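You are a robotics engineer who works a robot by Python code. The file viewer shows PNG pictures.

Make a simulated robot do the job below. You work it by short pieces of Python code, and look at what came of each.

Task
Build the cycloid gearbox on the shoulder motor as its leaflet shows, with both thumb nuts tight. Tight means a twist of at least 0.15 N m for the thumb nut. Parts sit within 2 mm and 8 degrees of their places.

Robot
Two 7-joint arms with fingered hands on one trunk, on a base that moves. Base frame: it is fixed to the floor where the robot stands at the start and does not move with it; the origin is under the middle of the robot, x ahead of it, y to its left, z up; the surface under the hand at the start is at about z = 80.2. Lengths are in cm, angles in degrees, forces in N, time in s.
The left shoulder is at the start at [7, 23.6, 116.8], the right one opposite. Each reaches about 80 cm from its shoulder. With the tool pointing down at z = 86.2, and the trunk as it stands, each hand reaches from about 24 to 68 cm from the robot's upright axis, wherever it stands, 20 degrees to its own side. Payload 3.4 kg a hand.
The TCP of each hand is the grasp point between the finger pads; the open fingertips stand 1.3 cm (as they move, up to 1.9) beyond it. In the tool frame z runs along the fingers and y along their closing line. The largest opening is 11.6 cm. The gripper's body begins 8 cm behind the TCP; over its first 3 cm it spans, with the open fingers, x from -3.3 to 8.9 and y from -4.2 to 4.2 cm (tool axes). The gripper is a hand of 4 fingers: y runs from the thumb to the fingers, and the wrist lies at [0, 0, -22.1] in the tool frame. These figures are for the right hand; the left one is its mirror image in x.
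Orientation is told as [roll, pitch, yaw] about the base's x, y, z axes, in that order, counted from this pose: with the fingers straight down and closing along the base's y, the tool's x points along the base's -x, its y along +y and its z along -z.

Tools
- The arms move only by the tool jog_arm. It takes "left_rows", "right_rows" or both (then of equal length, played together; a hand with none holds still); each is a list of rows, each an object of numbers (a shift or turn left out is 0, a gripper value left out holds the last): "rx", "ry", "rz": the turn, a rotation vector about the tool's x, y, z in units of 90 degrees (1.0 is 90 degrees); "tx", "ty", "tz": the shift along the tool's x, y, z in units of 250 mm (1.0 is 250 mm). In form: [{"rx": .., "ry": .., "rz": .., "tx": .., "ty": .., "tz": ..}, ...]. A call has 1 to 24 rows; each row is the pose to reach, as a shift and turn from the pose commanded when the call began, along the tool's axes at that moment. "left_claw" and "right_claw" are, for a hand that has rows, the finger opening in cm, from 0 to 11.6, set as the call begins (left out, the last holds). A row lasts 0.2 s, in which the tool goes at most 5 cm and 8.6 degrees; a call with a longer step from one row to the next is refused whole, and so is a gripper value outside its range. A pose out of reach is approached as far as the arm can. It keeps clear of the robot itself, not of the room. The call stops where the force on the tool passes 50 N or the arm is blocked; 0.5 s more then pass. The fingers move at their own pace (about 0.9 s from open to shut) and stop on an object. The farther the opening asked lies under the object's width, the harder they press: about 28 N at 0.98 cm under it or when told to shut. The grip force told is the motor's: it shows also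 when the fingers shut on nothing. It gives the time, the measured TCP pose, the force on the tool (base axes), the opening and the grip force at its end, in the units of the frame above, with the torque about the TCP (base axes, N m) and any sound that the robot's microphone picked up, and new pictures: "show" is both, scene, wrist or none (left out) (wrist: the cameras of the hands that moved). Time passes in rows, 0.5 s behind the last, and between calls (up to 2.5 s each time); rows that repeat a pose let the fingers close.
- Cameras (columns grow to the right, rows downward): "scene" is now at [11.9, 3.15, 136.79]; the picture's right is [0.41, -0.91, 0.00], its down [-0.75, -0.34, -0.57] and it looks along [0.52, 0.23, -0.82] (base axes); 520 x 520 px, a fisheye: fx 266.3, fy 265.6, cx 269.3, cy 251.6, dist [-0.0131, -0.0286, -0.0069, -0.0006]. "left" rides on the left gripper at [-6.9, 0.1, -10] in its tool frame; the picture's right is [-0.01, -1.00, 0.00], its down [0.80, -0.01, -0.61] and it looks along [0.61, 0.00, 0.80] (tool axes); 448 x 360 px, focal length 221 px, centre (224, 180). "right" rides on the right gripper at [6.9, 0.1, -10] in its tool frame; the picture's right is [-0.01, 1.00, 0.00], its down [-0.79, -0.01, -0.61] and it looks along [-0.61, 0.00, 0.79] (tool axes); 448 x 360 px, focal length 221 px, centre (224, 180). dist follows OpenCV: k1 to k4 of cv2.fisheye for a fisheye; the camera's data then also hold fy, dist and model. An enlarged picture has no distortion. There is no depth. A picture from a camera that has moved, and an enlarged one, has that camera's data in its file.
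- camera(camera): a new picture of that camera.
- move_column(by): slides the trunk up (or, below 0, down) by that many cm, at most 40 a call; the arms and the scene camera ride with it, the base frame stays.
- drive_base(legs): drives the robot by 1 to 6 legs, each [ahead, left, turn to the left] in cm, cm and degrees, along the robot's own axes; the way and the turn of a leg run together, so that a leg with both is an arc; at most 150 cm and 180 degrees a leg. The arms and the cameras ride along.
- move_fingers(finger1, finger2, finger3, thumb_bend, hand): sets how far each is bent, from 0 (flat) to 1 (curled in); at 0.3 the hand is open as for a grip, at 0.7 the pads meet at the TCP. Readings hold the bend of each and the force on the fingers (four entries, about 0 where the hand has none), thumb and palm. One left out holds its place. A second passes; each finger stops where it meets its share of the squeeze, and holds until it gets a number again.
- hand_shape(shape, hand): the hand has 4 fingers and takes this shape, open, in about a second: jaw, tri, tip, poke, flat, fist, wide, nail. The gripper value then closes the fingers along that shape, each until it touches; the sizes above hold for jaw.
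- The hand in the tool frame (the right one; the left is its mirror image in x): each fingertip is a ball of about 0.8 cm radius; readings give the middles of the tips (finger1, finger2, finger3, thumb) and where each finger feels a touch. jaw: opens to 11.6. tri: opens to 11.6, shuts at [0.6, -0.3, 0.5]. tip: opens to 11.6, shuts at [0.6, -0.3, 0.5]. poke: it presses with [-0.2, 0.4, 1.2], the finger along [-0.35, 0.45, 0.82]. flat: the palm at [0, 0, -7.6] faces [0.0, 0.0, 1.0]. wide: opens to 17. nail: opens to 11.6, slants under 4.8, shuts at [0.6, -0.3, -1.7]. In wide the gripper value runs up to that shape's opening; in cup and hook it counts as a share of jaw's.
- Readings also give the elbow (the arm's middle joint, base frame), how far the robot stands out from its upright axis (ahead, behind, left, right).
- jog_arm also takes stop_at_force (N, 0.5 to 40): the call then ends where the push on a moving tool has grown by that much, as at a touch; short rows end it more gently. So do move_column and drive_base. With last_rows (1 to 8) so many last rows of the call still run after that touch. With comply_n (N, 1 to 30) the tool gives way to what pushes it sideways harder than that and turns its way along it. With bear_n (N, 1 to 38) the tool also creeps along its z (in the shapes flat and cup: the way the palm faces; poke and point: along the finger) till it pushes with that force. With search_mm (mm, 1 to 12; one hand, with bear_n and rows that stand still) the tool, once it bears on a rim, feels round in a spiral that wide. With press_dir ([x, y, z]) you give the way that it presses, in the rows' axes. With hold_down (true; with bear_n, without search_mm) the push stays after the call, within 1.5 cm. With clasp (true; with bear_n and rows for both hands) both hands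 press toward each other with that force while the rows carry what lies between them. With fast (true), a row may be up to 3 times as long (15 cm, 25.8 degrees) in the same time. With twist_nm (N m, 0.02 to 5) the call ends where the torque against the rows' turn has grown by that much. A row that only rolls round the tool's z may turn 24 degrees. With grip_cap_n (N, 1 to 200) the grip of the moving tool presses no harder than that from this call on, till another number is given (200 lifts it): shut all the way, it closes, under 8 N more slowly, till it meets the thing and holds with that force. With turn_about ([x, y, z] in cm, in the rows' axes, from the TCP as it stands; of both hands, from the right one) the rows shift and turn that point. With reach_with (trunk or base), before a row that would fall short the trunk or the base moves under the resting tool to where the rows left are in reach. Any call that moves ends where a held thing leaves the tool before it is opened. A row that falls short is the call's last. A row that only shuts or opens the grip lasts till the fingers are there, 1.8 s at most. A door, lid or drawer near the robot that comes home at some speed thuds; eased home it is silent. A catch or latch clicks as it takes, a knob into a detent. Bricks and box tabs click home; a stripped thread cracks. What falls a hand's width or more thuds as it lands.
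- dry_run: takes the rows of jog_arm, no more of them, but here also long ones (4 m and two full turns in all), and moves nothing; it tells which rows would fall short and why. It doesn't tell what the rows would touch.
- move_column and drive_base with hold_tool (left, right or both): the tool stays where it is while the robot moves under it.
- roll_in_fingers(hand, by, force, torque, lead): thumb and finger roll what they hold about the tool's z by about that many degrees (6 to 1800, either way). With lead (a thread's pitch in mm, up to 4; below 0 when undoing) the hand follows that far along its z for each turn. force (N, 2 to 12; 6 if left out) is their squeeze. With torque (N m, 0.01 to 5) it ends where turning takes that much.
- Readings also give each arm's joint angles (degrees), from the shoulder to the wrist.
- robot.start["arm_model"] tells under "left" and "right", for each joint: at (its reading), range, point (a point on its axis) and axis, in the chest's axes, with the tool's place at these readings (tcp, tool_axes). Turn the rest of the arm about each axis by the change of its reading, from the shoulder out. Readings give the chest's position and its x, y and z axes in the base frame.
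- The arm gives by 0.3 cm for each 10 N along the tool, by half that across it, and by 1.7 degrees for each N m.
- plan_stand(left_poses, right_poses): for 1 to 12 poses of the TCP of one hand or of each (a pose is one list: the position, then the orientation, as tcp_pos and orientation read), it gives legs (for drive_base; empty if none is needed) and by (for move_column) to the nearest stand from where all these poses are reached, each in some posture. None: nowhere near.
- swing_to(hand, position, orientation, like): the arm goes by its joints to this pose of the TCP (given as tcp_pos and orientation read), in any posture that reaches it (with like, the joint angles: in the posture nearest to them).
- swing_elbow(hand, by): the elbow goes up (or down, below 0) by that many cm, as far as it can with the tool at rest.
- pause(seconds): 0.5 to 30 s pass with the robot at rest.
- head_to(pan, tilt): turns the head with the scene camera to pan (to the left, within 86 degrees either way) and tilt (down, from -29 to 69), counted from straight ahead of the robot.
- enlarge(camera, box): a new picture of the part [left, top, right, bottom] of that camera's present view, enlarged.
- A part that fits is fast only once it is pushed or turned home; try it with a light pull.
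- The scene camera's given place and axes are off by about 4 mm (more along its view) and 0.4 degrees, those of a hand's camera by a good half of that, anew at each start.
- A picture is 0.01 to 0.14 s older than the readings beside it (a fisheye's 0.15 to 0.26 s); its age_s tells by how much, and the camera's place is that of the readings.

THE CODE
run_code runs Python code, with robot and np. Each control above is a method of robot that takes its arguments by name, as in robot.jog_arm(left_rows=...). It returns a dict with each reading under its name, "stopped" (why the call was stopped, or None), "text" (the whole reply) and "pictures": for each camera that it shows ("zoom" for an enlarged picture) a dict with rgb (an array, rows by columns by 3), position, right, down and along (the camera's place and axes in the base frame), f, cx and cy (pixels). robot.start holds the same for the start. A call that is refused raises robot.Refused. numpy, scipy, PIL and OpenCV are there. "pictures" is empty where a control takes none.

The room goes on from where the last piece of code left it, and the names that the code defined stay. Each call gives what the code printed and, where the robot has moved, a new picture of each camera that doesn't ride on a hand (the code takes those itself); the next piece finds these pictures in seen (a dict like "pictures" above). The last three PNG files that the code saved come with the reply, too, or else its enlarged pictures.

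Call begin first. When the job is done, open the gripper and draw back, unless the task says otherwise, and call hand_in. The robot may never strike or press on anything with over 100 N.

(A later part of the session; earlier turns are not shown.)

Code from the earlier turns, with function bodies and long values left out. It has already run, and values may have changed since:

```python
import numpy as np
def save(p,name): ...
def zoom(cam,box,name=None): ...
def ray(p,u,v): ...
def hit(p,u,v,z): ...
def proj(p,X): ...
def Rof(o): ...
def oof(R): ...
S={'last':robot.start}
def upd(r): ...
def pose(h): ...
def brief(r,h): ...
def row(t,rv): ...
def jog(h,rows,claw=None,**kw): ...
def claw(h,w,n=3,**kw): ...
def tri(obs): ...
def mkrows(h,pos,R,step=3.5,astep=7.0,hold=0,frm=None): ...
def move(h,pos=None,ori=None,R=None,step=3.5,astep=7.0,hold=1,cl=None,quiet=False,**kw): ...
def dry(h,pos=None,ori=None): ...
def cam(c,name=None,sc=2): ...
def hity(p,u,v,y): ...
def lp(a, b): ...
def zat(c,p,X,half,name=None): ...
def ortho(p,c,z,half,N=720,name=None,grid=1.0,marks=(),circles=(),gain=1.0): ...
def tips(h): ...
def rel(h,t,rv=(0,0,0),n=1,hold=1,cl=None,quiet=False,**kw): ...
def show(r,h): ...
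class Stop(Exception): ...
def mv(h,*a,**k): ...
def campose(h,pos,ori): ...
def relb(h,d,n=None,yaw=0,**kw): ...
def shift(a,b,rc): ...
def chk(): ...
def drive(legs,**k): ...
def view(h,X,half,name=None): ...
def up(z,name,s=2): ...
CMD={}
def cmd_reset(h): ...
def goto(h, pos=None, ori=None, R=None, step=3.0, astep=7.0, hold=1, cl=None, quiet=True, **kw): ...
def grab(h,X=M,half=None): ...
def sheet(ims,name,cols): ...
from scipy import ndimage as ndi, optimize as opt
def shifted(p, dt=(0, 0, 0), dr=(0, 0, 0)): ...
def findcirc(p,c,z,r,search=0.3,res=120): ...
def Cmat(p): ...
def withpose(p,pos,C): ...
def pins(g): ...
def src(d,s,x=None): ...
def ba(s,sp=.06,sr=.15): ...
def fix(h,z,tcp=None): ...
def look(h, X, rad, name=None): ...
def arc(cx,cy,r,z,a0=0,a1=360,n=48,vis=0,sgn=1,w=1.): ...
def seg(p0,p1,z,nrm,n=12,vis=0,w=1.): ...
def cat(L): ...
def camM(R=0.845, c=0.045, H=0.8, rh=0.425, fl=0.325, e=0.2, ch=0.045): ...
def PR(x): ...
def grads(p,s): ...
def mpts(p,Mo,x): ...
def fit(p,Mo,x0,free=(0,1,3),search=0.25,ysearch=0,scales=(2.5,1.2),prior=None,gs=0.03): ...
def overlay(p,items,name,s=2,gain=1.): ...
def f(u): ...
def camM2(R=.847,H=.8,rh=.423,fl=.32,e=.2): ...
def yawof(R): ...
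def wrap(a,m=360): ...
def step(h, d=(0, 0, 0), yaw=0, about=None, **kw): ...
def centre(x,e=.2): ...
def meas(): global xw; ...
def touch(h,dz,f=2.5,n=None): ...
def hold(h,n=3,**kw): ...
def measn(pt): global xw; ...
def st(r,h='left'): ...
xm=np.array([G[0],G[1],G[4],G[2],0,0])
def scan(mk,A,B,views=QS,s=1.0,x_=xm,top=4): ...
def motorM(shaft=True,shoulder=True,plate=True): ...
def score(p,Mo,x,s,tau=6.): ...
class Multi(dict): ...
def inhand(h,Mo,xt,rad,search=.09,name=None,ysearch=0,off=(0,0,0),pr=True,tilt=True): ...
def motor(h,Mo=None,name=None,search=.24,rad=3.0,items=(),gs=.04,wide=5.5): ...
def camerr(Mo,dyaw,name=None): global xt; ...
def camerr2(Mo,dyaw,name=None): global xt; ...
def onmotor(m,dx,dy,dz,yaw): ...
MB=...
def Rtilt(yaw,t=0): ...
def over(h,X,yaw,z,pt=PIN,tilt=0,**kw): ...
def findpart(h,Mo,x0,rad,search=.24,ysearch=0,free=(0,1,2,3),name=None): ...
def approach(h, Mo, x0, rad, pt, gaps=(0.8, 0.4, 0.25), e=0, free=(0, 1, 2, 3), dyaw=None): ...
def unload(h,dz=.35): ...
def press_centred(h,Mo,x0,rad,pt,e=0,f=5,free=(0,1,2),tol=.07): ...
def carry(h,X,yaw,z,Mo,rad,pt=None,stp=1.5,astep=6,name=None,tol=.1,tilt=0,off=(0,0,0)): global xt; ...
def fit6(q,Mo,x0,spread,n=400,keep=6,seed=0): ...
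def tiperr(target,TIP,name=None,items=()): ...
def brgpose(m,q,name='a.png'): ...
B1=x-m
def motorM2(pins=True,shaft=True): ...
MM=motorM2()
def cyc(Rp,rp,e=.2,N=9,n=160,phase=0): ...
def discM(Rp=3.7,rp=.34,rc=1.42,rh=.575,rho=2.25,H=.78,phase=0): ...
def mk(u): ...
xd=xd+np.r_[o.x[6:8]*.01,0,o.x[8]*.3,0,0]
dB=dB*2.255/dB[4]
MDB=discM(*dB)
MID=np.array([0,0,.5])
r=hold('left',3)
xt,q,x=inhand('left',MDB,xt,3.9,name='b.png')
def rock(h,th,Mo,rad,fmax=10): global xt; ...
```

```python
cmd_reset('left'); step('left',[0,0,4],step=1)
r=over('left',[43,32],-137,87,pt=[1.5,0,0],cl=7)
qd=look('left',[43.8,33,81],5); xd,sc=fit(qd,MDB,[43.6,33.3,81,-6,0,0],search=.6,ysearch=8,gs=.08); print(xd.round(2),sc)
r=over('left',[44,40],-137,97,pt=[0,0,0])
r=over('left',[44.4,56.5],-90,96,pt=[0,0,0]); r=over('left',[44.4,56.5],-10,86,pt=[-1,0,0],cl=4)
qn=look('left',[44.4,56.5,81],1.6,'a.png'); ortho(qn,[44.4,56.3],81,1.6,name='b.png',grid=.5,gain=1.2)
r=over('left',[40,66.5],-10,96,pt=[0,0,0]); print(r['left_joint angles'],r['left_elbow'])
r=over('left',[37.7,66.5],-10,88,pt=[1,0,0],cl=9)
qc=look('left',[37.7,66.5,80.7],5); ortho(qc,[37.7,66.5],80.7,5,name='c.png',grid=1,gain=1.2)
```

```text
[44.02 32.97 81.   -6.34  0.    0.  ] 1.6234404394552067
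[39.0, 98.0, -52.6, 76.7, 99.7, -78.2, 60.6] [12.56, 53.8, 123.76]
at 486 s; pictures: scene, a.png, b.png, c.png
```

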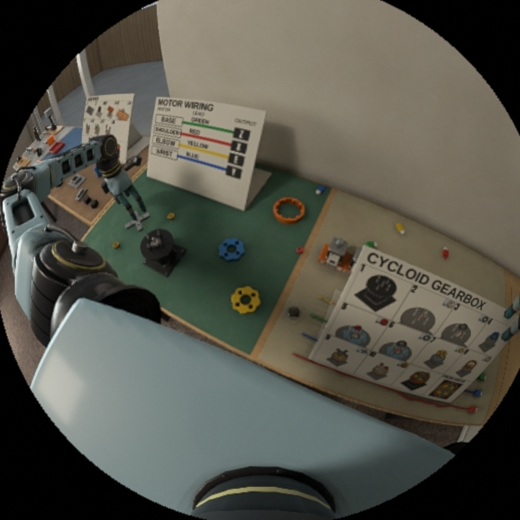

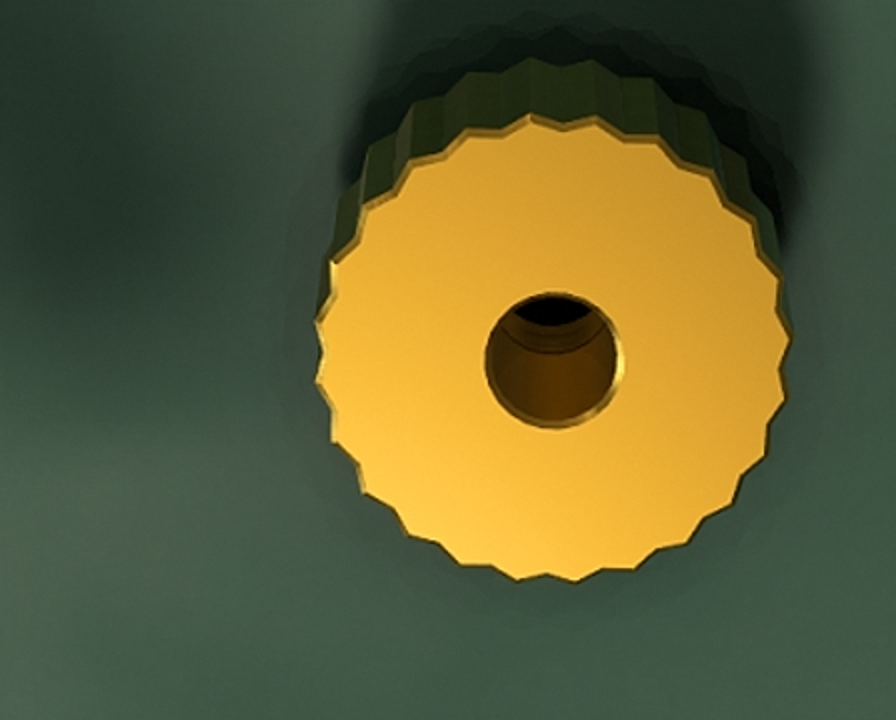

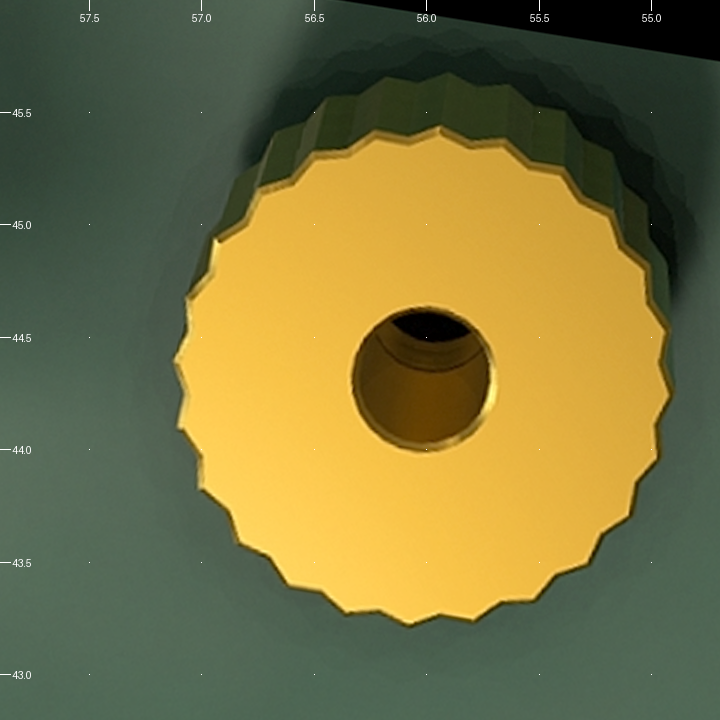

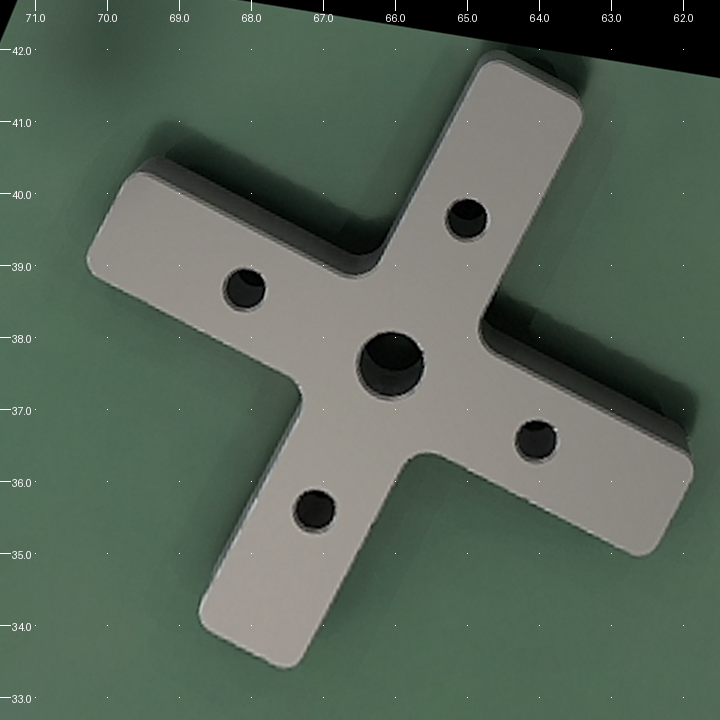

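```python
def crossM(w=.85,L=4.4,rh=.27,rc=.45,rho=2.255,H=.7):
    Ls=[arc(0,0,rc,0,n=24,sgn=-1),arc(0,0,rc,-H,n=24,sgn=-1,vis=1,w=.3)]
    for k in range(4):
        c,s=np.cos(k*np.pi/2),np.sin(k*np.pi/2); Q=np.array([[c,-s],[s,c]])
        a,b=Q@[rho,0]; Ls+=[arc(a,b,rh,0,n=16,sgn=-1)]
        for p0,p1,nr,n in [((w+.35,w),(L-.35,w),(0,1),14),((w+.35,-w),(L-.35,-w),(0,-1),14),((L,-w+.35),(L,w-.35),(1,0),8)]:
            Ls+=[seg(Q@p0,Q@p1,0,Q@nr,n=n),seg(Q@p0,Q@p1,-H,Q@nr,n=n,vis=1,w=.5)]
    return cat(Ls)
xc,sc=fit(qc,crossM(),[37.62,66.05,80.7,-27.5,0,0],search=.09); print(xc,sc)
def freefit(q,mkM,d0,sd,x0):
    n=len(d0); d0=np.array(d0); sd=np.array(sd)
    o=opt.minimize(lambda u:-score(q,mkM(*(d0+u[:n]*sd)),x0+np.r_[u[n:n+2]*.01,0,u[n+2]*.3,0,0],1.0),np.zeros(n+3),method='Nelder-Mead',options=dict(initial_simplex=np.r_[np.zeros((1,n+3)),np.eye(n+3)],maxiter=3000))
    return d0+o.x[:n]*sd,x0+np.r_[o.x[n:n+2]*.01,0,o.x[n+2]*.3,0,0],-o.fun
dC,xc,sc=freefit(qc,crossM,[.85,4.4,.27,.45,2.28,.7],[.02,.03,.01,.01,.01,.05],xc); print(dC.round(3),xc.round(2),sc)
print([(round(H,2),round(score(qc,crossM(*dC[:5],H),xc,1.),3)) for H in np.arange(.4,1.05,.05)])
overlay(qc,[(crossM(*dC),xc)],'a.png',gain=1.3)
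def nutM(R=1.085,rh=.325,H=.8): return cat([arc(0,0,R,0,n=72,w=.6),arc(0,0,R,-H,n=72,vis=1,w=.4),arc(0,0,rh,0,n=40,sgn=-1)])
xn,sc=fit(qn,nutM(),[44.31,56.0,81,0,0,0],search=.06,free=(0,1)); print(xn,sc)
print([(round(H,2),round(score(qn,arc(0,0,1.085,-H,vis=1),xn,2.),3)) for H in np.arange(.5,1.15,.05)])
overlay(qn,[(nutM(),xn)],'b.png')
```

```text
[ 37.64307978  66.07223685  80.7        -27.52302857   0.           0.        ] 1.8475511763348578
[0.802 4.453 0.28  0.457 2.277 0.863] [ 37.64  66.07  80.7  -27.53   0.     0.  ] 2.0817334951670556
[(np.float64(0.4), np.float64(2.018)), (np.float64(0.45), np.float64(2.017)), (np.float64(0.5), np.float64(2.016)), (np.float64(0.55), np.float64(2.015)), (np.float64(0.6), np.float64(2.016)), (np.float64(0.65), np.float64(2.022)), (np.float64(0.7), np.float64(2.035)), (np.float64(0.75), np.float64(2.055)), (np.float64(0.8), np.float64(2.072)), (np.float64(0.85), np.float64(2.081)), (np.float64(0.9), np.float64(2.079)), (np.float64(0.95), np.float64(2.063)), (np.float64(1.0), np.float64(2.033))]
[44.31527781 56.01421571 81.          0.          0.          0.        ] 1.7450397591712943
[(np.float64(0.5), np.float64(0.448)), (np.float64(0.55), np.float64(0.419)), (np.float64(0.6), np.float64(0.409)), (np.float64(0.65), np.float64(0.453)), (np.float64(0.7), np.float64(0.567)), (np.float64(0.75), np.float64(0.734)), (np.float64(0.8), np.float64(0.9)), (np.float64(0.85), np.float64(1.009)), (np.float64(0.9), np.float64(1.086)), (np.float64(0.95), np.float64(1.1)), (np.float64(1.0), np.float64(1.014)), (np.float64(1.05), np.float64(0.884)), (np.float64(1.1), np.float64(0.667))]
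at 486 s; pictures: a.png, b.png
```

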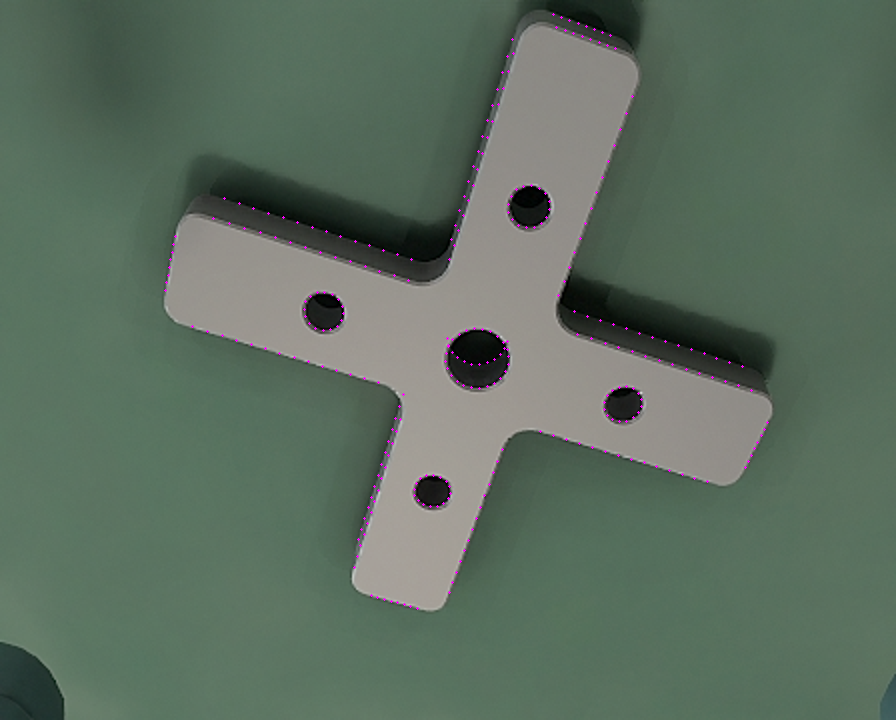

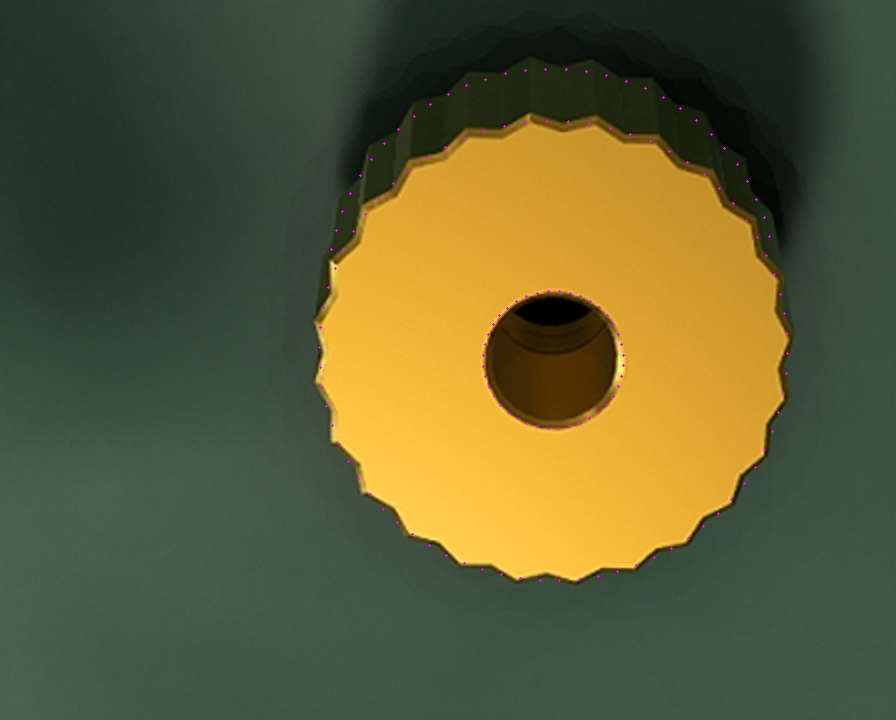

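```python
dC=np.array([.797,4.41,.277,.453,2.255,.8]); MC=crossM(*dC); xc[2]=81.0
xc,sc=fit(qc,MC,xc,search=.15,free=(0,1,2,3)); print(xc,sc)
r=over('left',xc,xc[3],83.2,pt=MID,cl=2.5,step=1)
x=approach('left',MC,xc,4.4,MID,gaps=(1.0,.55,.4),dyaw=0)
x=press_centred('left',MC,xc,4.4,MID,f=4,free=(0,1,2,3),tol=.15)
r=hold('left',7,claw=1.0,grip_cap_n=2.5,bear_n=4); st(r)
r=hold('left',5,bear_n=6); st(r)
xt,q,x=inhand('left',MC,np.r_[0,0,.65,0,0,0],4.4,search=.15,name='a.png')
unload('left',.8); r=hold('left',3); st(r)
xt,q,x=inhand('left',MC,xt,4.4,name='b.png')
```

```text
[ 37.71358469  66.05839779  80.87515904 -27.52127158   0.           0.        ] 2.1428087496288124
  off [-0.146 -0.222  1.589] -0.3 1.32
  off [ 0.047 -0.05   0.998] -0.3 1.51
  off [ 0.005 -0.03   0.612] -0.3 1.61
  off [-0.07   0.049  0.406] -0.3 1.62
t 490.8 stop stopped in row 4 (left hand): the force on the tool changed by as much as was asked; the commanded pose now lies on the row's line, as far along as the tool got pos [37.58, 66.19, 81.58] ori [-0.1, -0.4, -27.1] F [0.1, 0.0, 0.1] T [-0.02, 0.0, -0.02] w 2.43 gf 0.1
  pressed [-0.139  0.049  0.25 ] tool [ 0.145 -0.021 -0.251] 1.63
z 81.56 Fz [-0.08, 0.18, 3.81] w 1.32 gf 2.6 ff [3.6, 2.1, 2.7, 0.1, 1.7, 0.0] 
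   tips [[-1.94, 1.51, 0.44], [1.84, 1.52, 0.38], [1.88, -1.48, 0.38], [-1.8, -1.42, 0.52]] 
   touch [[-1.68, 1.1, 0.88], [2.03, 1.06, 0.81], [1.96, -1.23, 1.01], [-1.84, -0.82, 0.62]]
z 81.56 Fz [-0.18, 0.42, 5.68] w 1.32 gf 3.0 ff [3.7, 2.2, 2.9, 0.0, 2.2, 0.0] 
   tips [[-1.94, 1.51, 0.44], [1.84, 1.52, 0.38], [1.88, -1.48, 0.38], [-1.8, -1.42, 0.52]] 
   touch [[-1.69, 1.17, 0.97], [1.99, 1.1, 0.88], [1.98, -1.14, 1.04], [-1.81, -0.91, 0.74]]
in hand [-0.114, 0.024, 0.781, -0.109, -0.983, -0.465] 1.35
z 82.12 Fz [0.0, 0.16, -0.49] w 1.31 gf 2.8 ff [1.8, 1.5, 1.4, 0.0, 1.9, 0.1] 
   tips [[-1.94, 1.51, 0.44], [1.84, 1.52, 0.38], [1.84, -1.42, 0.37], [-1.8, -1.42, 0.52]] 
   touch [[-1.95, 0.77, 0.65], [1.92, 0.75, 0.44], [1.87, -0.78, 0.54], [-1.83, -0.78, 0.54]]
in hand [-0.103, 0.026, 0.798, -0.143, -1.024, 0.185] 1.28
at 497 s; pictures: scene, a.png, b.png
```

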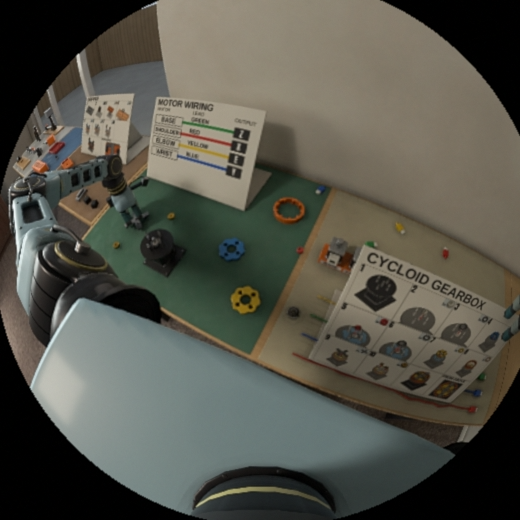

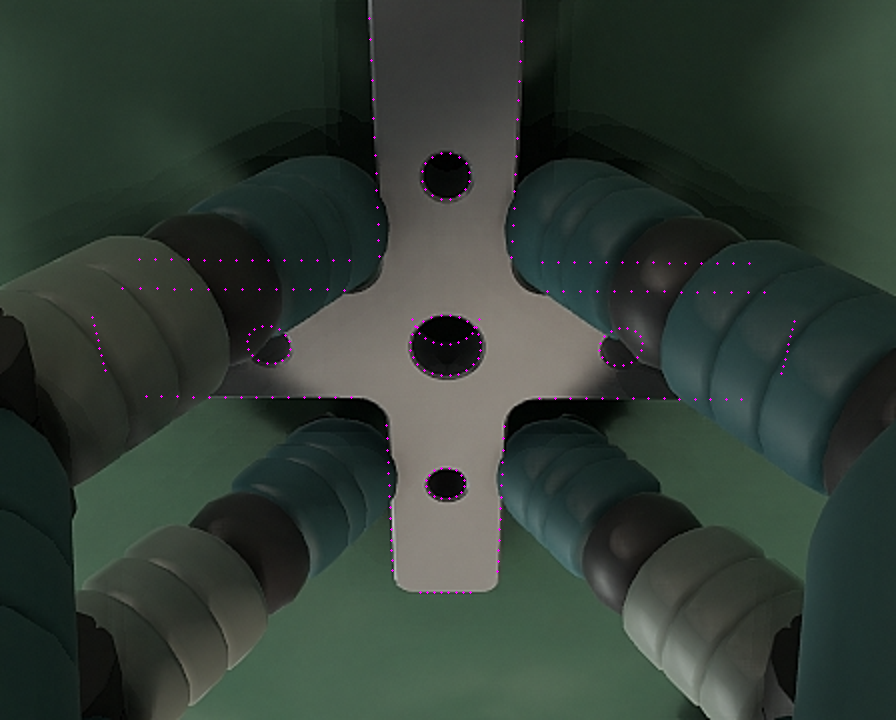

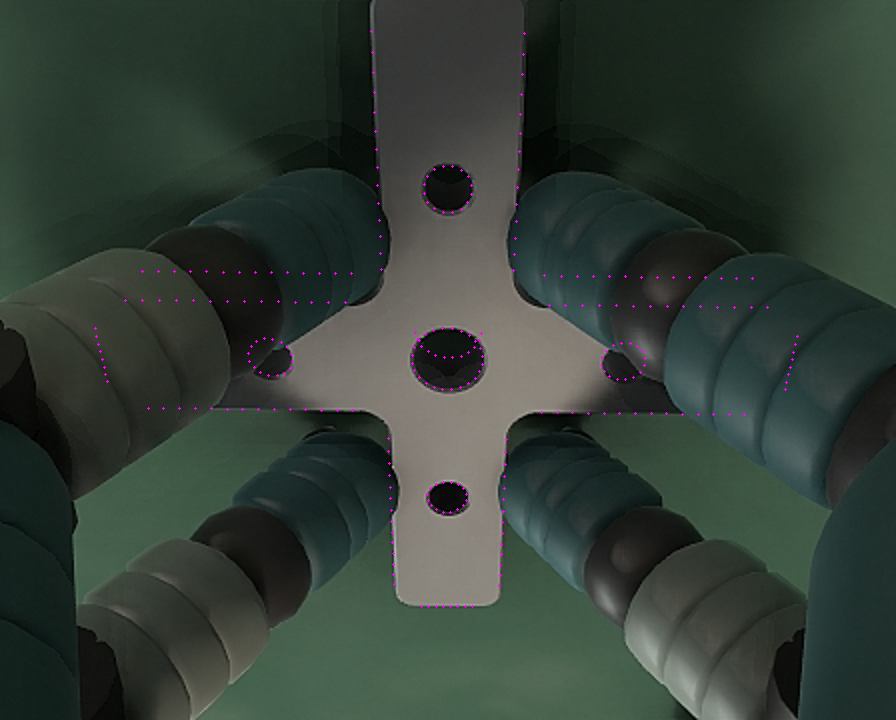

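```python
cmd_reset('left')
for X,yw in [([45.5,65.5],-45),([50,60],-45),([50,52],-45),([48,45],-45)]:
    carry('left',X,yw,82.05,MC,4.4,stp=1.2,name='a.png')
```

```text
in hand [-0.111, 0.022, 0.786, -0.141, -0.999, -0.422] 1.32
    [45.66, 65.69, 81.89] [2.0, 1.3, 1.5, 0.0, 1.7, 0.0]
in hand [-0.109, 0.022, 0.797, -0.133, -0.719, -0.611] 1.28
    [49.9, 60.03, 82.01] [1.8, 1.3, 1.5, 0.0, 1.8, 0.0]
in hand [-0.155, 0.007, 0.697, -0.345, 0.196, -0.893] 1.28
    [50.02, 52.17, 82.06] [2.2, 1.3, 1.5, 0.0, 2.0, 0.0]
Traceback (most recent call last):
  File "code89", line 4, in <module>
    carry('left',X,yw,82.05,MC,4.4,stp=1.2,name='a.png')
    ~~~~~^^^^^^^^^^^^^^^^^^^^^^^^^^^^^^^^^^^^^^^^^^^^^^^
  File "code74", line 8, in carry
    if d>tol: raise Stop('slip')
              ^^^^^^^^^^^^^^^^^^
Stop: slip
at 502 s; pictures: scene, a.png
```

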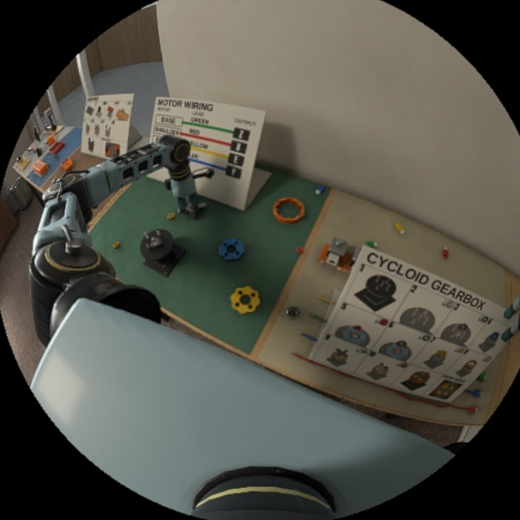

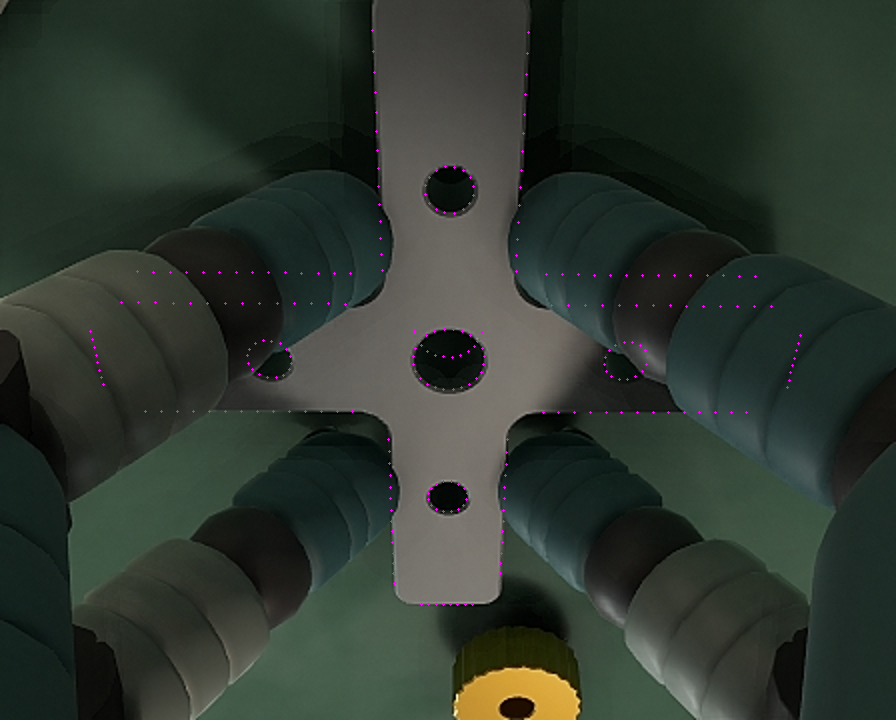

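```python
carry('left',[48.5,46],-60,82.05,MC,4.4,stp=1.2,tol=.2)
carry('left',[48,45],-108.3,82.05,MC,4.4,stp=1.2,tol=.2)
r=touch('left',.8,f=2); r=hold('left',4,claw=2.6)
cmd_reset('left'); step('left',[0,0,5],step=1)
r=hold('left',3,claw=8)
xc,sc,q=findpart('left',MC,np.r_[48,45,80.9,-108.3,0,0],4.8,search=.4,name='a.png'); print(xc.round(2),sc)
```

```text
in hand [-0.135, 0.006, 0.732, -0.316, 0.286, -1.245] 1.22
    [48.48, 45.88, 82.03] [2.0, 1.4, 1.6, 0.0, 2.0, 0.1]
in hand [-0.153, -0.007, 0.749, 0.248, -0.452, 1.234] 1.11
    [48.05, 45.1, 82.08] [1.7, 1.7, 1.8, 0.0, 1.9, 0.0]
t 508.6 stop stopped in row 8 (left hand): the force on the tool changed by as much as was asked; the commanded pose now lies on the row's line, as far along as the tool got pos [48.1, 44.95, 81.58] ori [-0.2, 0.0, -108.2] F [-0.2, -0.8, 0.1] T [0.0, 0.0, 0.0] w 1.38 gf 2.3
[  48.05   44.83   80.96 -108.07    0.      0.  ] 1.8989877723261692
at 513 s; pictures: scene, a.png
```

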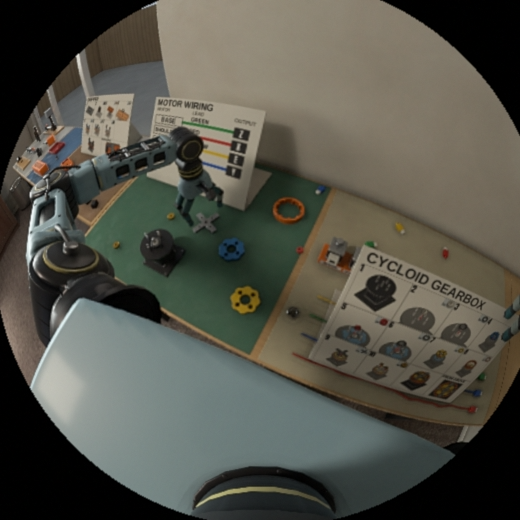

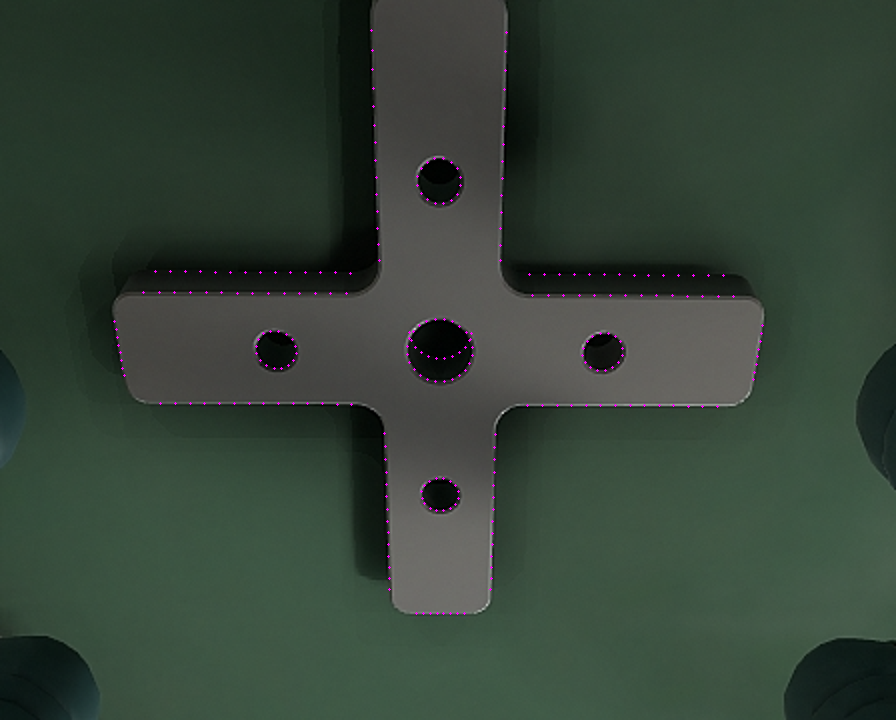

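```python
MC=crossM(.797,4.41,.277,.453,2.255,.7)
def pickdisc(Mo,xd,dyaw,cap=3.5):
    global xt
    r=over('left',xd,xd[3]-dyaw,86,pt=MID,cl=6.6)
    r=over('left',xd,xd[3]-dyaw,83.2,pt=MID,step=1)
    x=approach('left',Mo,xd,4.0,MID,gaps=(1.0,.55,.4),dyaw=dyaw)
    x=press_centred('left',Mo,xd,4.0,MID,f=4,free=(0,1,2,3),tol=.12)
    r=hold('left',8,claw=4.2,grip_cap_n=cap,bear_n=4)
    r=hold('left',5,bear_n=6)
    xt,q,x=inhand('left',Mo,np.r_[0,0,.65,dyaw,0,0],3.9,search=.15)
    unload('left',.9); r=hold('left',3); st(r)
    xt,q,x=inhand('left',Mo,xt,3.9); cmd_reset('left')
pickdisc(MDB,xd,112.5)
carry('left',[45,35],-108.3,82.75,MDB,3.9,stp=1)
carry('left',xc,-108.3,82.75,MDB,3.9,stp=1.2,name='a.png')
r=touch('left',.7,f=2); r=hold('left',4,claw=6.4)
cam('left','b.png')
```

```text
off [-0.228  0.171  1.751] 0.1 1.7
  off [ 0.033 -0.074  1.001] 0.2 1.68
  off [0.057 0.02  0.553] 0.1 1.67
  off [-0.001  0.052  0.402] 0.1 1.71
t 519.7 stop stopped in row 6 (left hand): the force on the tool changed by as much as was asked; the commanded pose now lies on the row's line, as far along as the tool got pos [44.33, 33.08, 81.56] ori [0.0, 0.2, -118.9] F [1.0, 0.2, 2.0] T [0.03, 0.01, -0.02] w 6.6 gf 0.0
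  pressed [ 0.057 -0.038  0.139] tool [-0.005  0.068 -0.139] 1.71
in hand [0.058, -0.013, 0.615, 114.058, 0.409, 0.267] 1.58
z 82.24 Fz [-0.07, -0.21, -0.21] w 5.34 gf 3.7 ff [2.6, 2.5, 2.9, 0.0, 2.2, 0.0] 
   tips [[-1.9, 3.51, 0.35], [1.81, 3.45, 0.49], [1.95, -3.52, 0.48], [-1.89, -3.45, 0.36]] 
   touch [[-1.76, 2.94, 0.42], [1.8, 2.79, 0.5], [1.76, -2.9, 0.43], [-1.78, -2.82, 0.4]]
in hand [0.055, -0.016, 0.619, 114.126, 0.674, 0.421] 1.42
in hand [0.057, -0.017, 0.619, 114.177, 0.7, 0.442] 1.33
    [44.94, 35.01, 82.81] [2.6, 2.6, 2.8, 0.1, 2.4, 0.0]
in hand [0.052, -0.018, 0.615, 114.15, 0.781, 0.406] 1.37
    [48.14, 44.97, 82.7] [2.5, 2.4, 2.6, 0.0, 2.2, 0.0]
t 530.5 stop stopped in row 6 (left hand): the force on the tool changed by as much as was asked; the commanded pose now lies on the row's line, as far along as the tool got pos [48.19, 44.87, 82.3] ori [-0.2, 0.0, -108.7] F [-0.1, -0.5, -1.2] T [-0.01, -0.03, 0.01] w 4.79 gf 3.6
at 532 s; pictures: scene, a.png, b.png
```

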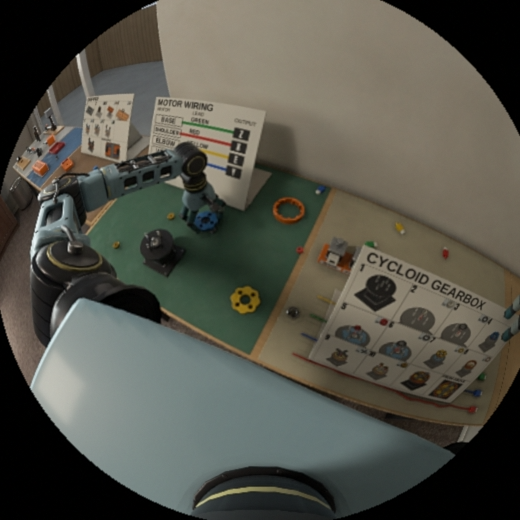

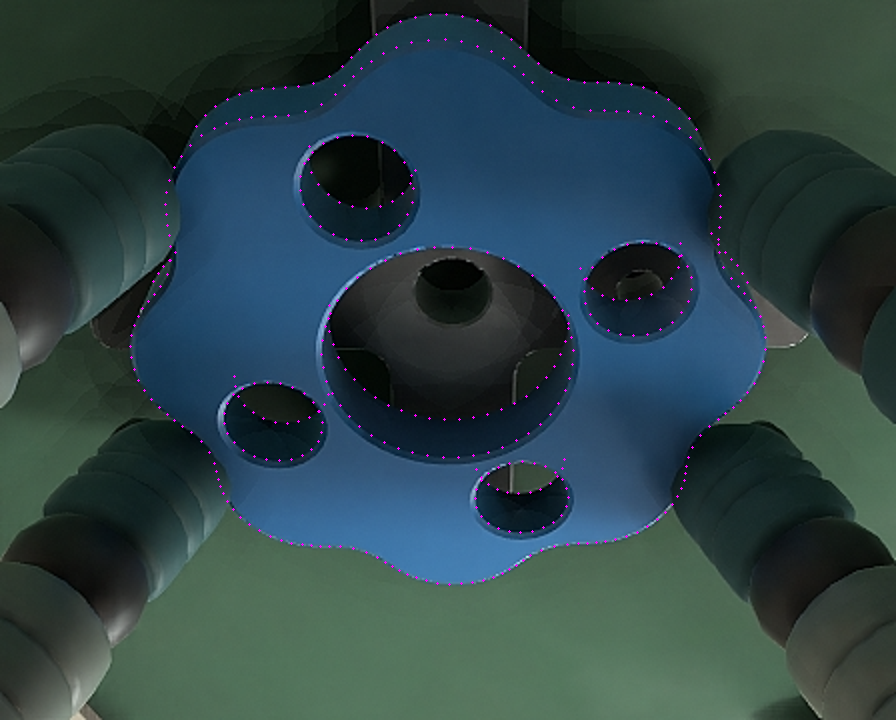

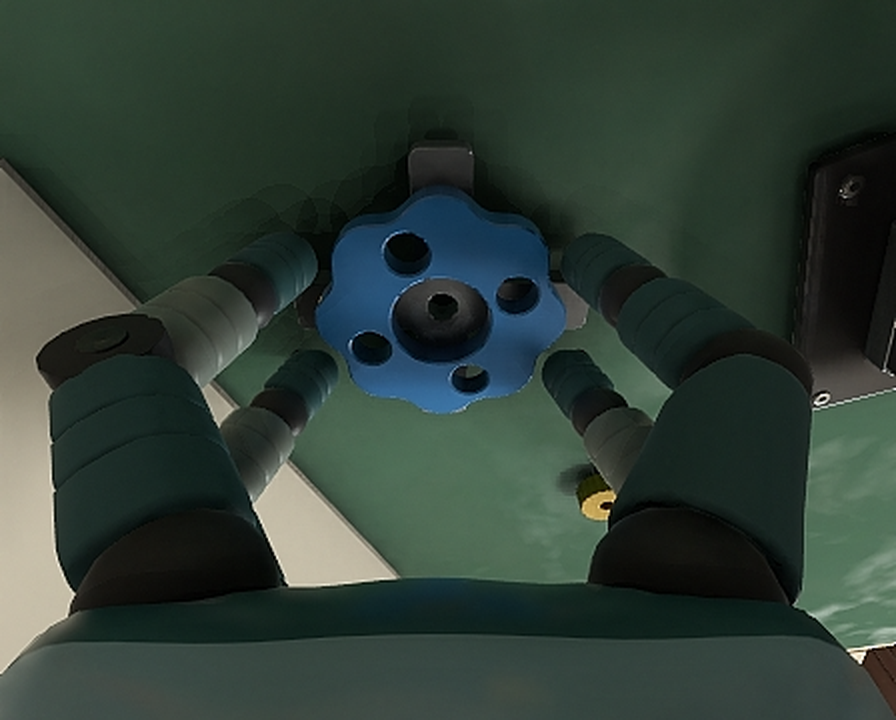

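```python
def regrip(Mo,x0,rad,pt,deep,dyaw=None,e=0,free=(0,1,2,3),n=3):
    for i in range(n):
        x,sc,q=findpart('left',Mo,x0,rad,free=free,search=.28); p,R=q['tool']; m=(p+R@pt)-centre(x,e); m[2]+=deep
        dy=0 if dyaw is None else wrap(x[3]-yawof(R)-dyaw); print('  off',m.round(3),round(dy,1),round(sc,2)); x0=x
        if np.abs(m).max()<.07 and abs(dy)<1: break
        step('left',-m*.75,dy if abs(dy)>1 else 0,about=pt,stop_at_force=4)
    return x
cmd_reset('left')
x=regrip(MDB,np.r_[xc[:2],81.8,5.8,0,0],4.0,MID,.22,dyaw=113.5)
r=hold('left',8,claw=4.4,grip_cap_n=5); st(r)
xt,q,x=inhand('left',MDB,np.r_[0,0,.28,113.5,0,0],3.9,search=.15)
step('left',[0,0,.9],hold=2); st(S['last']); xt,q,x=inhand('left',MDB,xt,3.9,name='a.png')
for d in [(-2,0,0),(2,0,0),(0,0,1.5),(0,0,-1.5)]:
    step('left',d,step=2); xt,q,x=inhand('left',MDB,xt,3.9,name='a.png')
```

```text
off [0.058 0.029 0.296] -0.3 1.48
  off [0.065 0.012 0.131] -0.3 1.48
  off [-0.073  0.006  0.052] -0.2 1.48
z 82.05 Fz [-0.12, 0.17, 0.96] w 4.55 gf 4.6 ff [0.0, 0.1, 0.0, 0.0, 0.1, 0.0] 
   tips [[-1.95, 3.22, 0.39], [1.94, 3.08, 0.42], [1.91, -3.17, 0.51], [-1.89, -3.05, 0.47]] 
   touch None
in hand [-0.007, 0.022, 0.329, 115.108, 0.108, -0.268] 1.32
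z 82.86 Fz [-0.25, -0.07, 0.01] w 4.55 gf 4.4 ff [4.4, 4.0, 4.2, 0.0, 4.3, 0.1] 
   tips [[-1.89, 3.19, 0.54], [1.94, 3.08, 0.42], [1.91, -3.17, 0.51], [-1.89, -3.05, 0.47]] 
   touch [[-1.82, 2.93, 0.51], [1.86, 2.88, 0.54], [1.81, -2.92, 0.42], [-1.85, -2.77, 0.39]]
in hand [0.007, 0.017, 0.342, 114.825, -0.141, -0.092] 1.19
in hand [0.01, 0.016, 0.345, 114.847, -0.087, -0.092] 1.22
in hand [0.011, 0.015, 0.345, 114.87, -0.101, -0.135] 1.22
in hand [0.014, 0.015, 0.353, 114.866, -0.14, -0.13] 1.15
in hand [0.006, 0.017, 0.334, 114.86, -0.032, -0.081] 1.24
at 541 s; pictures: scene, a.png
```

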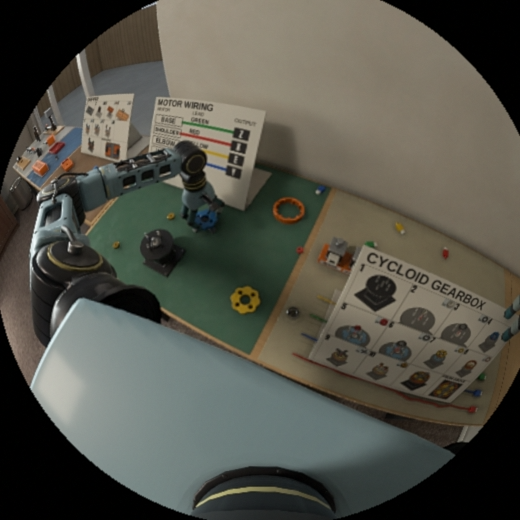

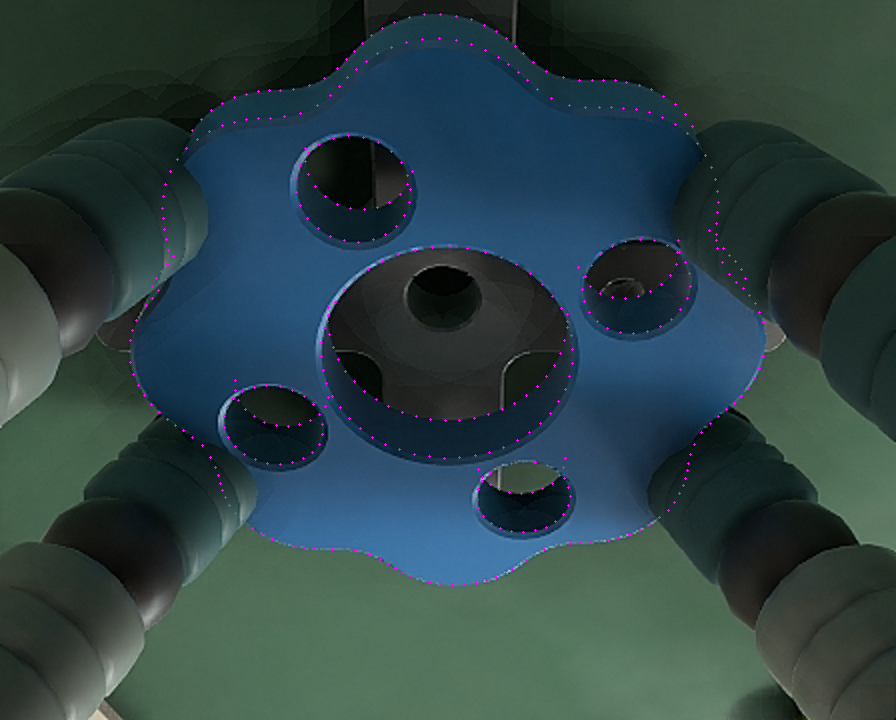

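```python
step('left',[0,0,-.55]); st(S['last'])
r=hold('left',5,claw=4.9); st(r); xt,q,x=inhand('left',MDB,xt,3.9,name='a.png')
r=upd(robot.pause(seconds=2)); st(r)
```

```text
z 82.26 Fz [-0.8, -0.6, -0.1] w 4.55 gf 4.6 ff [4.4, 4.0, 4.3, 0.1, 4.4, 0.0] 
   tips [[-1.89, 3.19, 0.54], [1.94, 3.08, 0.42], [1.91, -3.17, 0.51], [-1.89, -3.05, 0.47]] 
   touch [[-1.73, 2.92, 0.45], [1.78, 2.81, 0.53], [1.79, -2.91, 0.44], [-1.74, -2.74, 0.43]]
z 82.26 Fz [-0.1, 0.21, -0.12] w 4.91 gf 0.1 ff [0.0, 0.3, 0.1, 0.0, 0.3, 0.1] 
   tips [[-2.0, 3.42, 0.49], [1.98, 3.31, 0.48], [1.9, -3.35, 0.51], [-1.87, -3.2, 0.33]] 
   touch None
in hand [0.014, 0.033, 0.368, 114.514, 0.119, -0.196] 1.38
z 82.26 Fz [0.12, -0.06, -0.18] w 4.91 gf 0.2 ff [0.1, 0.2, 0.1, 0.1, 0.2, 0.0] 
   tips [[-2.0, 3.42, 0.49], [1.98, 3.31, 0.48], [1.9, -3.35, 0.51], [-1.87, -3.2, 0.33]] 
   touch None
at 545 s; pictures: scene, a.png
```

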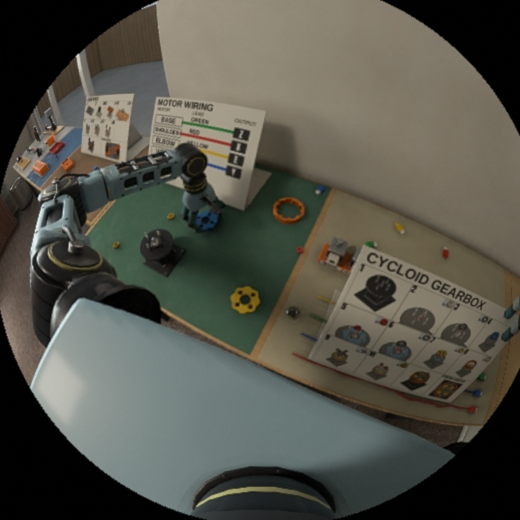

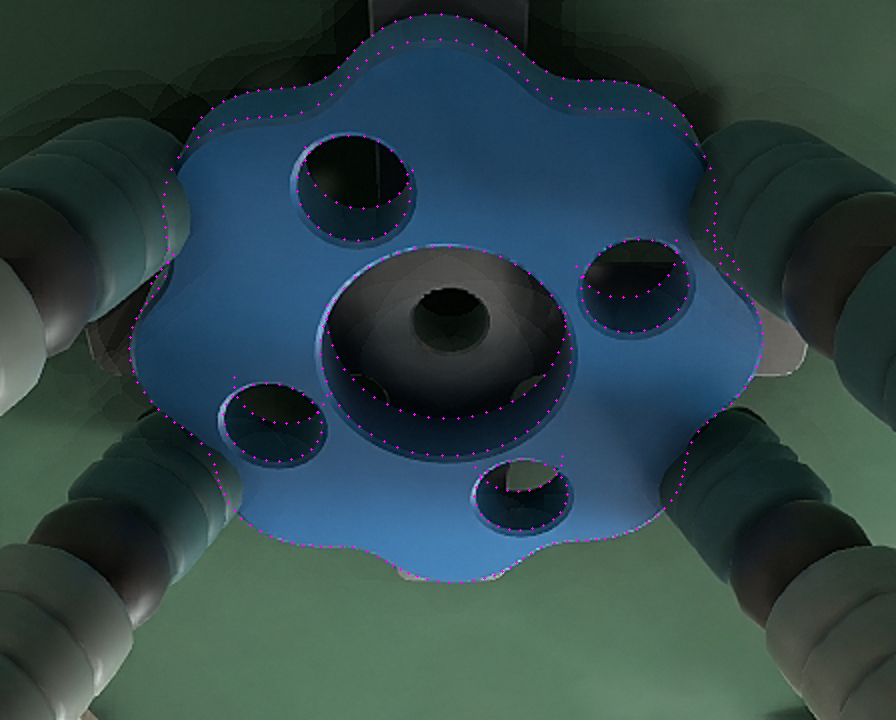

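```python
r=hold('left',6,claw=4.4,grip_cap_n=4); st(r); xt,q,x=inhand('left',MDB,xt,3.9)
for X in [[47,41],[46,37],[45,33]]:
    carry('left',X,-110.5,82.5,MDB,3.9,stp=1,tol=.15); print(S['last']['left_grip_width'])
st(S['last'])
```

```text
z 82.26 Fz [-0.14, -0.16, -0.06] w 4.62 gf 4.6 ff [3.3, 3.3, 3.0, 0.0, 3.4, 0.0] 
   tips [[-1.92, 3.22, 0.47], [2.01, 3.08, 0.5], [1.94, -3.25, 0.5], [-1.89, -3.05, 0.48]] 
   touch [[-1.78, 2.95, 0.55], [1.77, 2.73, 0.53], [1.92, -2.8, 0.5], [-1.84, -2.73, 0.36]]
in hand [0.019, 0.037, 0.362, 114.74, 0.106, -0.087] 1.31
in hand [0.019, 0.033, 0.365, 114.756, 0.199, -0.091] 1.29
    [46.85, 40.9, 82.65] [3.2, 3.2, 3.0, 0.0, 3.5, 0.0]
4.62
in hand [0.024, 0.037, 0.376, 114.765, 0.088, -0.077] 1.33
    [45.86, 36.97, 82.52] [3.3, 3.2, 3.0, 0.0, 3.4, 0.0]
4.62
in hand [0.022, 0.035, 0.369, 114.784, 0.055, -0.067] 1.3
    [44.94, 33.03, 82.61] [3.1, 3.3, 3.0, 0.0, 3.5, 0.0]
4.62
z 82.61 Fz [0.0, -0.2, -0.3] w 4.62 gf 4.0 ff [3.1, 3.3, 3.0, 0.0, 3.5, 0.0] 
   tips [[-1.92, 3.22, 0.47], [2.01, 3.08, 0.5], [1.94, -3.25, 0.5], [-1.89, -3.05, 0.48]] 
   touch [[-1.84, 2.92, 0.54], [1.76, 2.78, 0.48], [1.84, -2.92, 0.56], [-1.88, -2.71, 0.43]]
at 550 s; pictures: scene, 1046_zoom.png, 1050_zoom.png, 1054_zoom.png
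```

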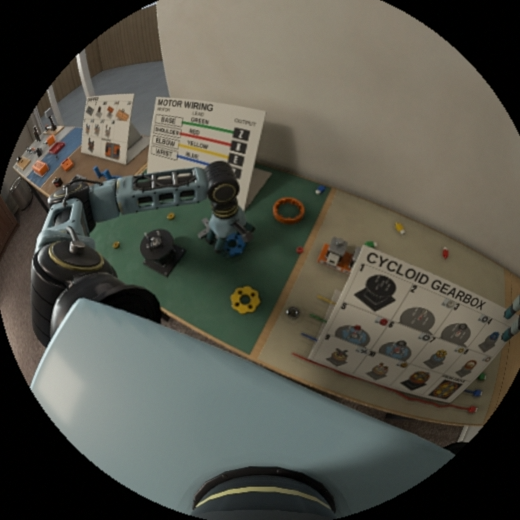

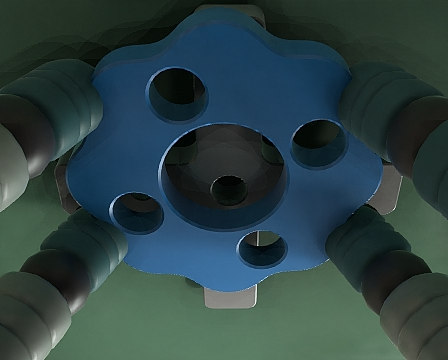

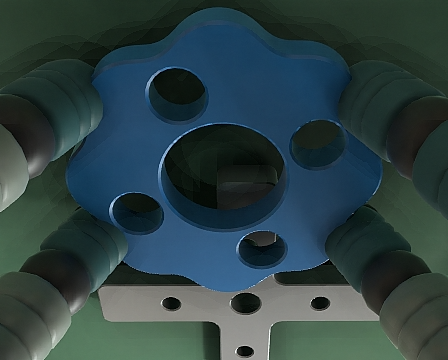

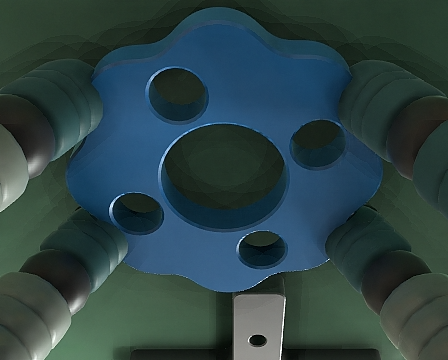

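```python
yw=4.2-xt[3]
carry('left',[44,38],yw,88,MDB,3.9,stp=1.2,tol=.15)
carry('left',[42,42],yw,93,MDB,3.9,stp=1.2,tol=.15)
carry('left',xm[:2]+B1[:2],yw,93,MDB,3.9,stp=1.2,tol=.15); print(S['last']['left_grip_width'])
MBon=lambda dx,dy,dz:(MB[0]+[dx,dy,dz],)+MB[1:]
def inmotor(Mo,x):  # part model placed in the motor's frame
    R=PR(np.array(x,float)); return (Mo[0]@R.T+x[:3],Mo[1]@R.T,Mo[2],Mo[3])
b1=np.r_[(PR(xm).T@B1[:3]),0,0,0]; print(b1)
def discerr(Mo,Mm,tgt,H=.82,name=None,rad=5.3):
    global xt
    xt,q,x=inhand('left',Mo,xt,3.9)
    qw=look('left',xm[:3]+[0,0,-2.3],rad); qz=look('left',xm[:3]+[0,0,-1],3.0)
    m,sc=fit(Multi([qw,qz]),Mm,xm,search=.28,free=(0,1,2),gs=.04,scales=(2.,1.))
    if name: overlay(qw,[(Mm,m),(Mo,x)],name,gain=1.3)
    T=onmotor(m,*tgt); e=T[:3]-(x[:3]+PR(x)@[0,0,-H]); ey=wrap(T[3]-x[3],90)
    print('   motor',(m-xm)[:3].round(3),round(sc,2),'err',e.round(3),'yaw',round(ey,2),S['last']['left_wrist_force'],S['last']['left_grip_width']); return e,ey
e,ey=discerr(MDB,MM,(b1[0],b1[1],0,0),name='a.png')
```

```text
in hand [0.032, 0.037, 0.395, 114.764, 0.138, -0.135] 1.14
    [43.8, 38.12, 87.89] [3.2, 3.2, 3.0, 0.0, 3.5, 0.0]
in hand [0.035, 0.04, 0.404, 114.818, -0.174, -0.075] 1.17
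    [41.86, 41.76, 93.0] [3.3, 3.2, 3.0, 0.0, 3.5, 0.1]
in hand [0.025, 0.036, 0.375, 114.765, 0.178, -0.009] 1.28
    [32.47, 48.36, 92.89] [3.3, 3.3, 3.0, 0.1, 3.5, 0.0]
4.61
[ 0.03024754 -0.25258824 -1.64563544  0.          0.          0.        ]
in hand [0.027, 0.035, 0.378, 114.789, 0.152, -0.013] 1.28
   motor [-0.012  0.097 -0.215] 0.96 err [ 0.154  0.115 -2.286] yaw -0.28 [-0.3, 0.4, 0.2] 4.61
at 557 s; pictures: scene, a.png
```

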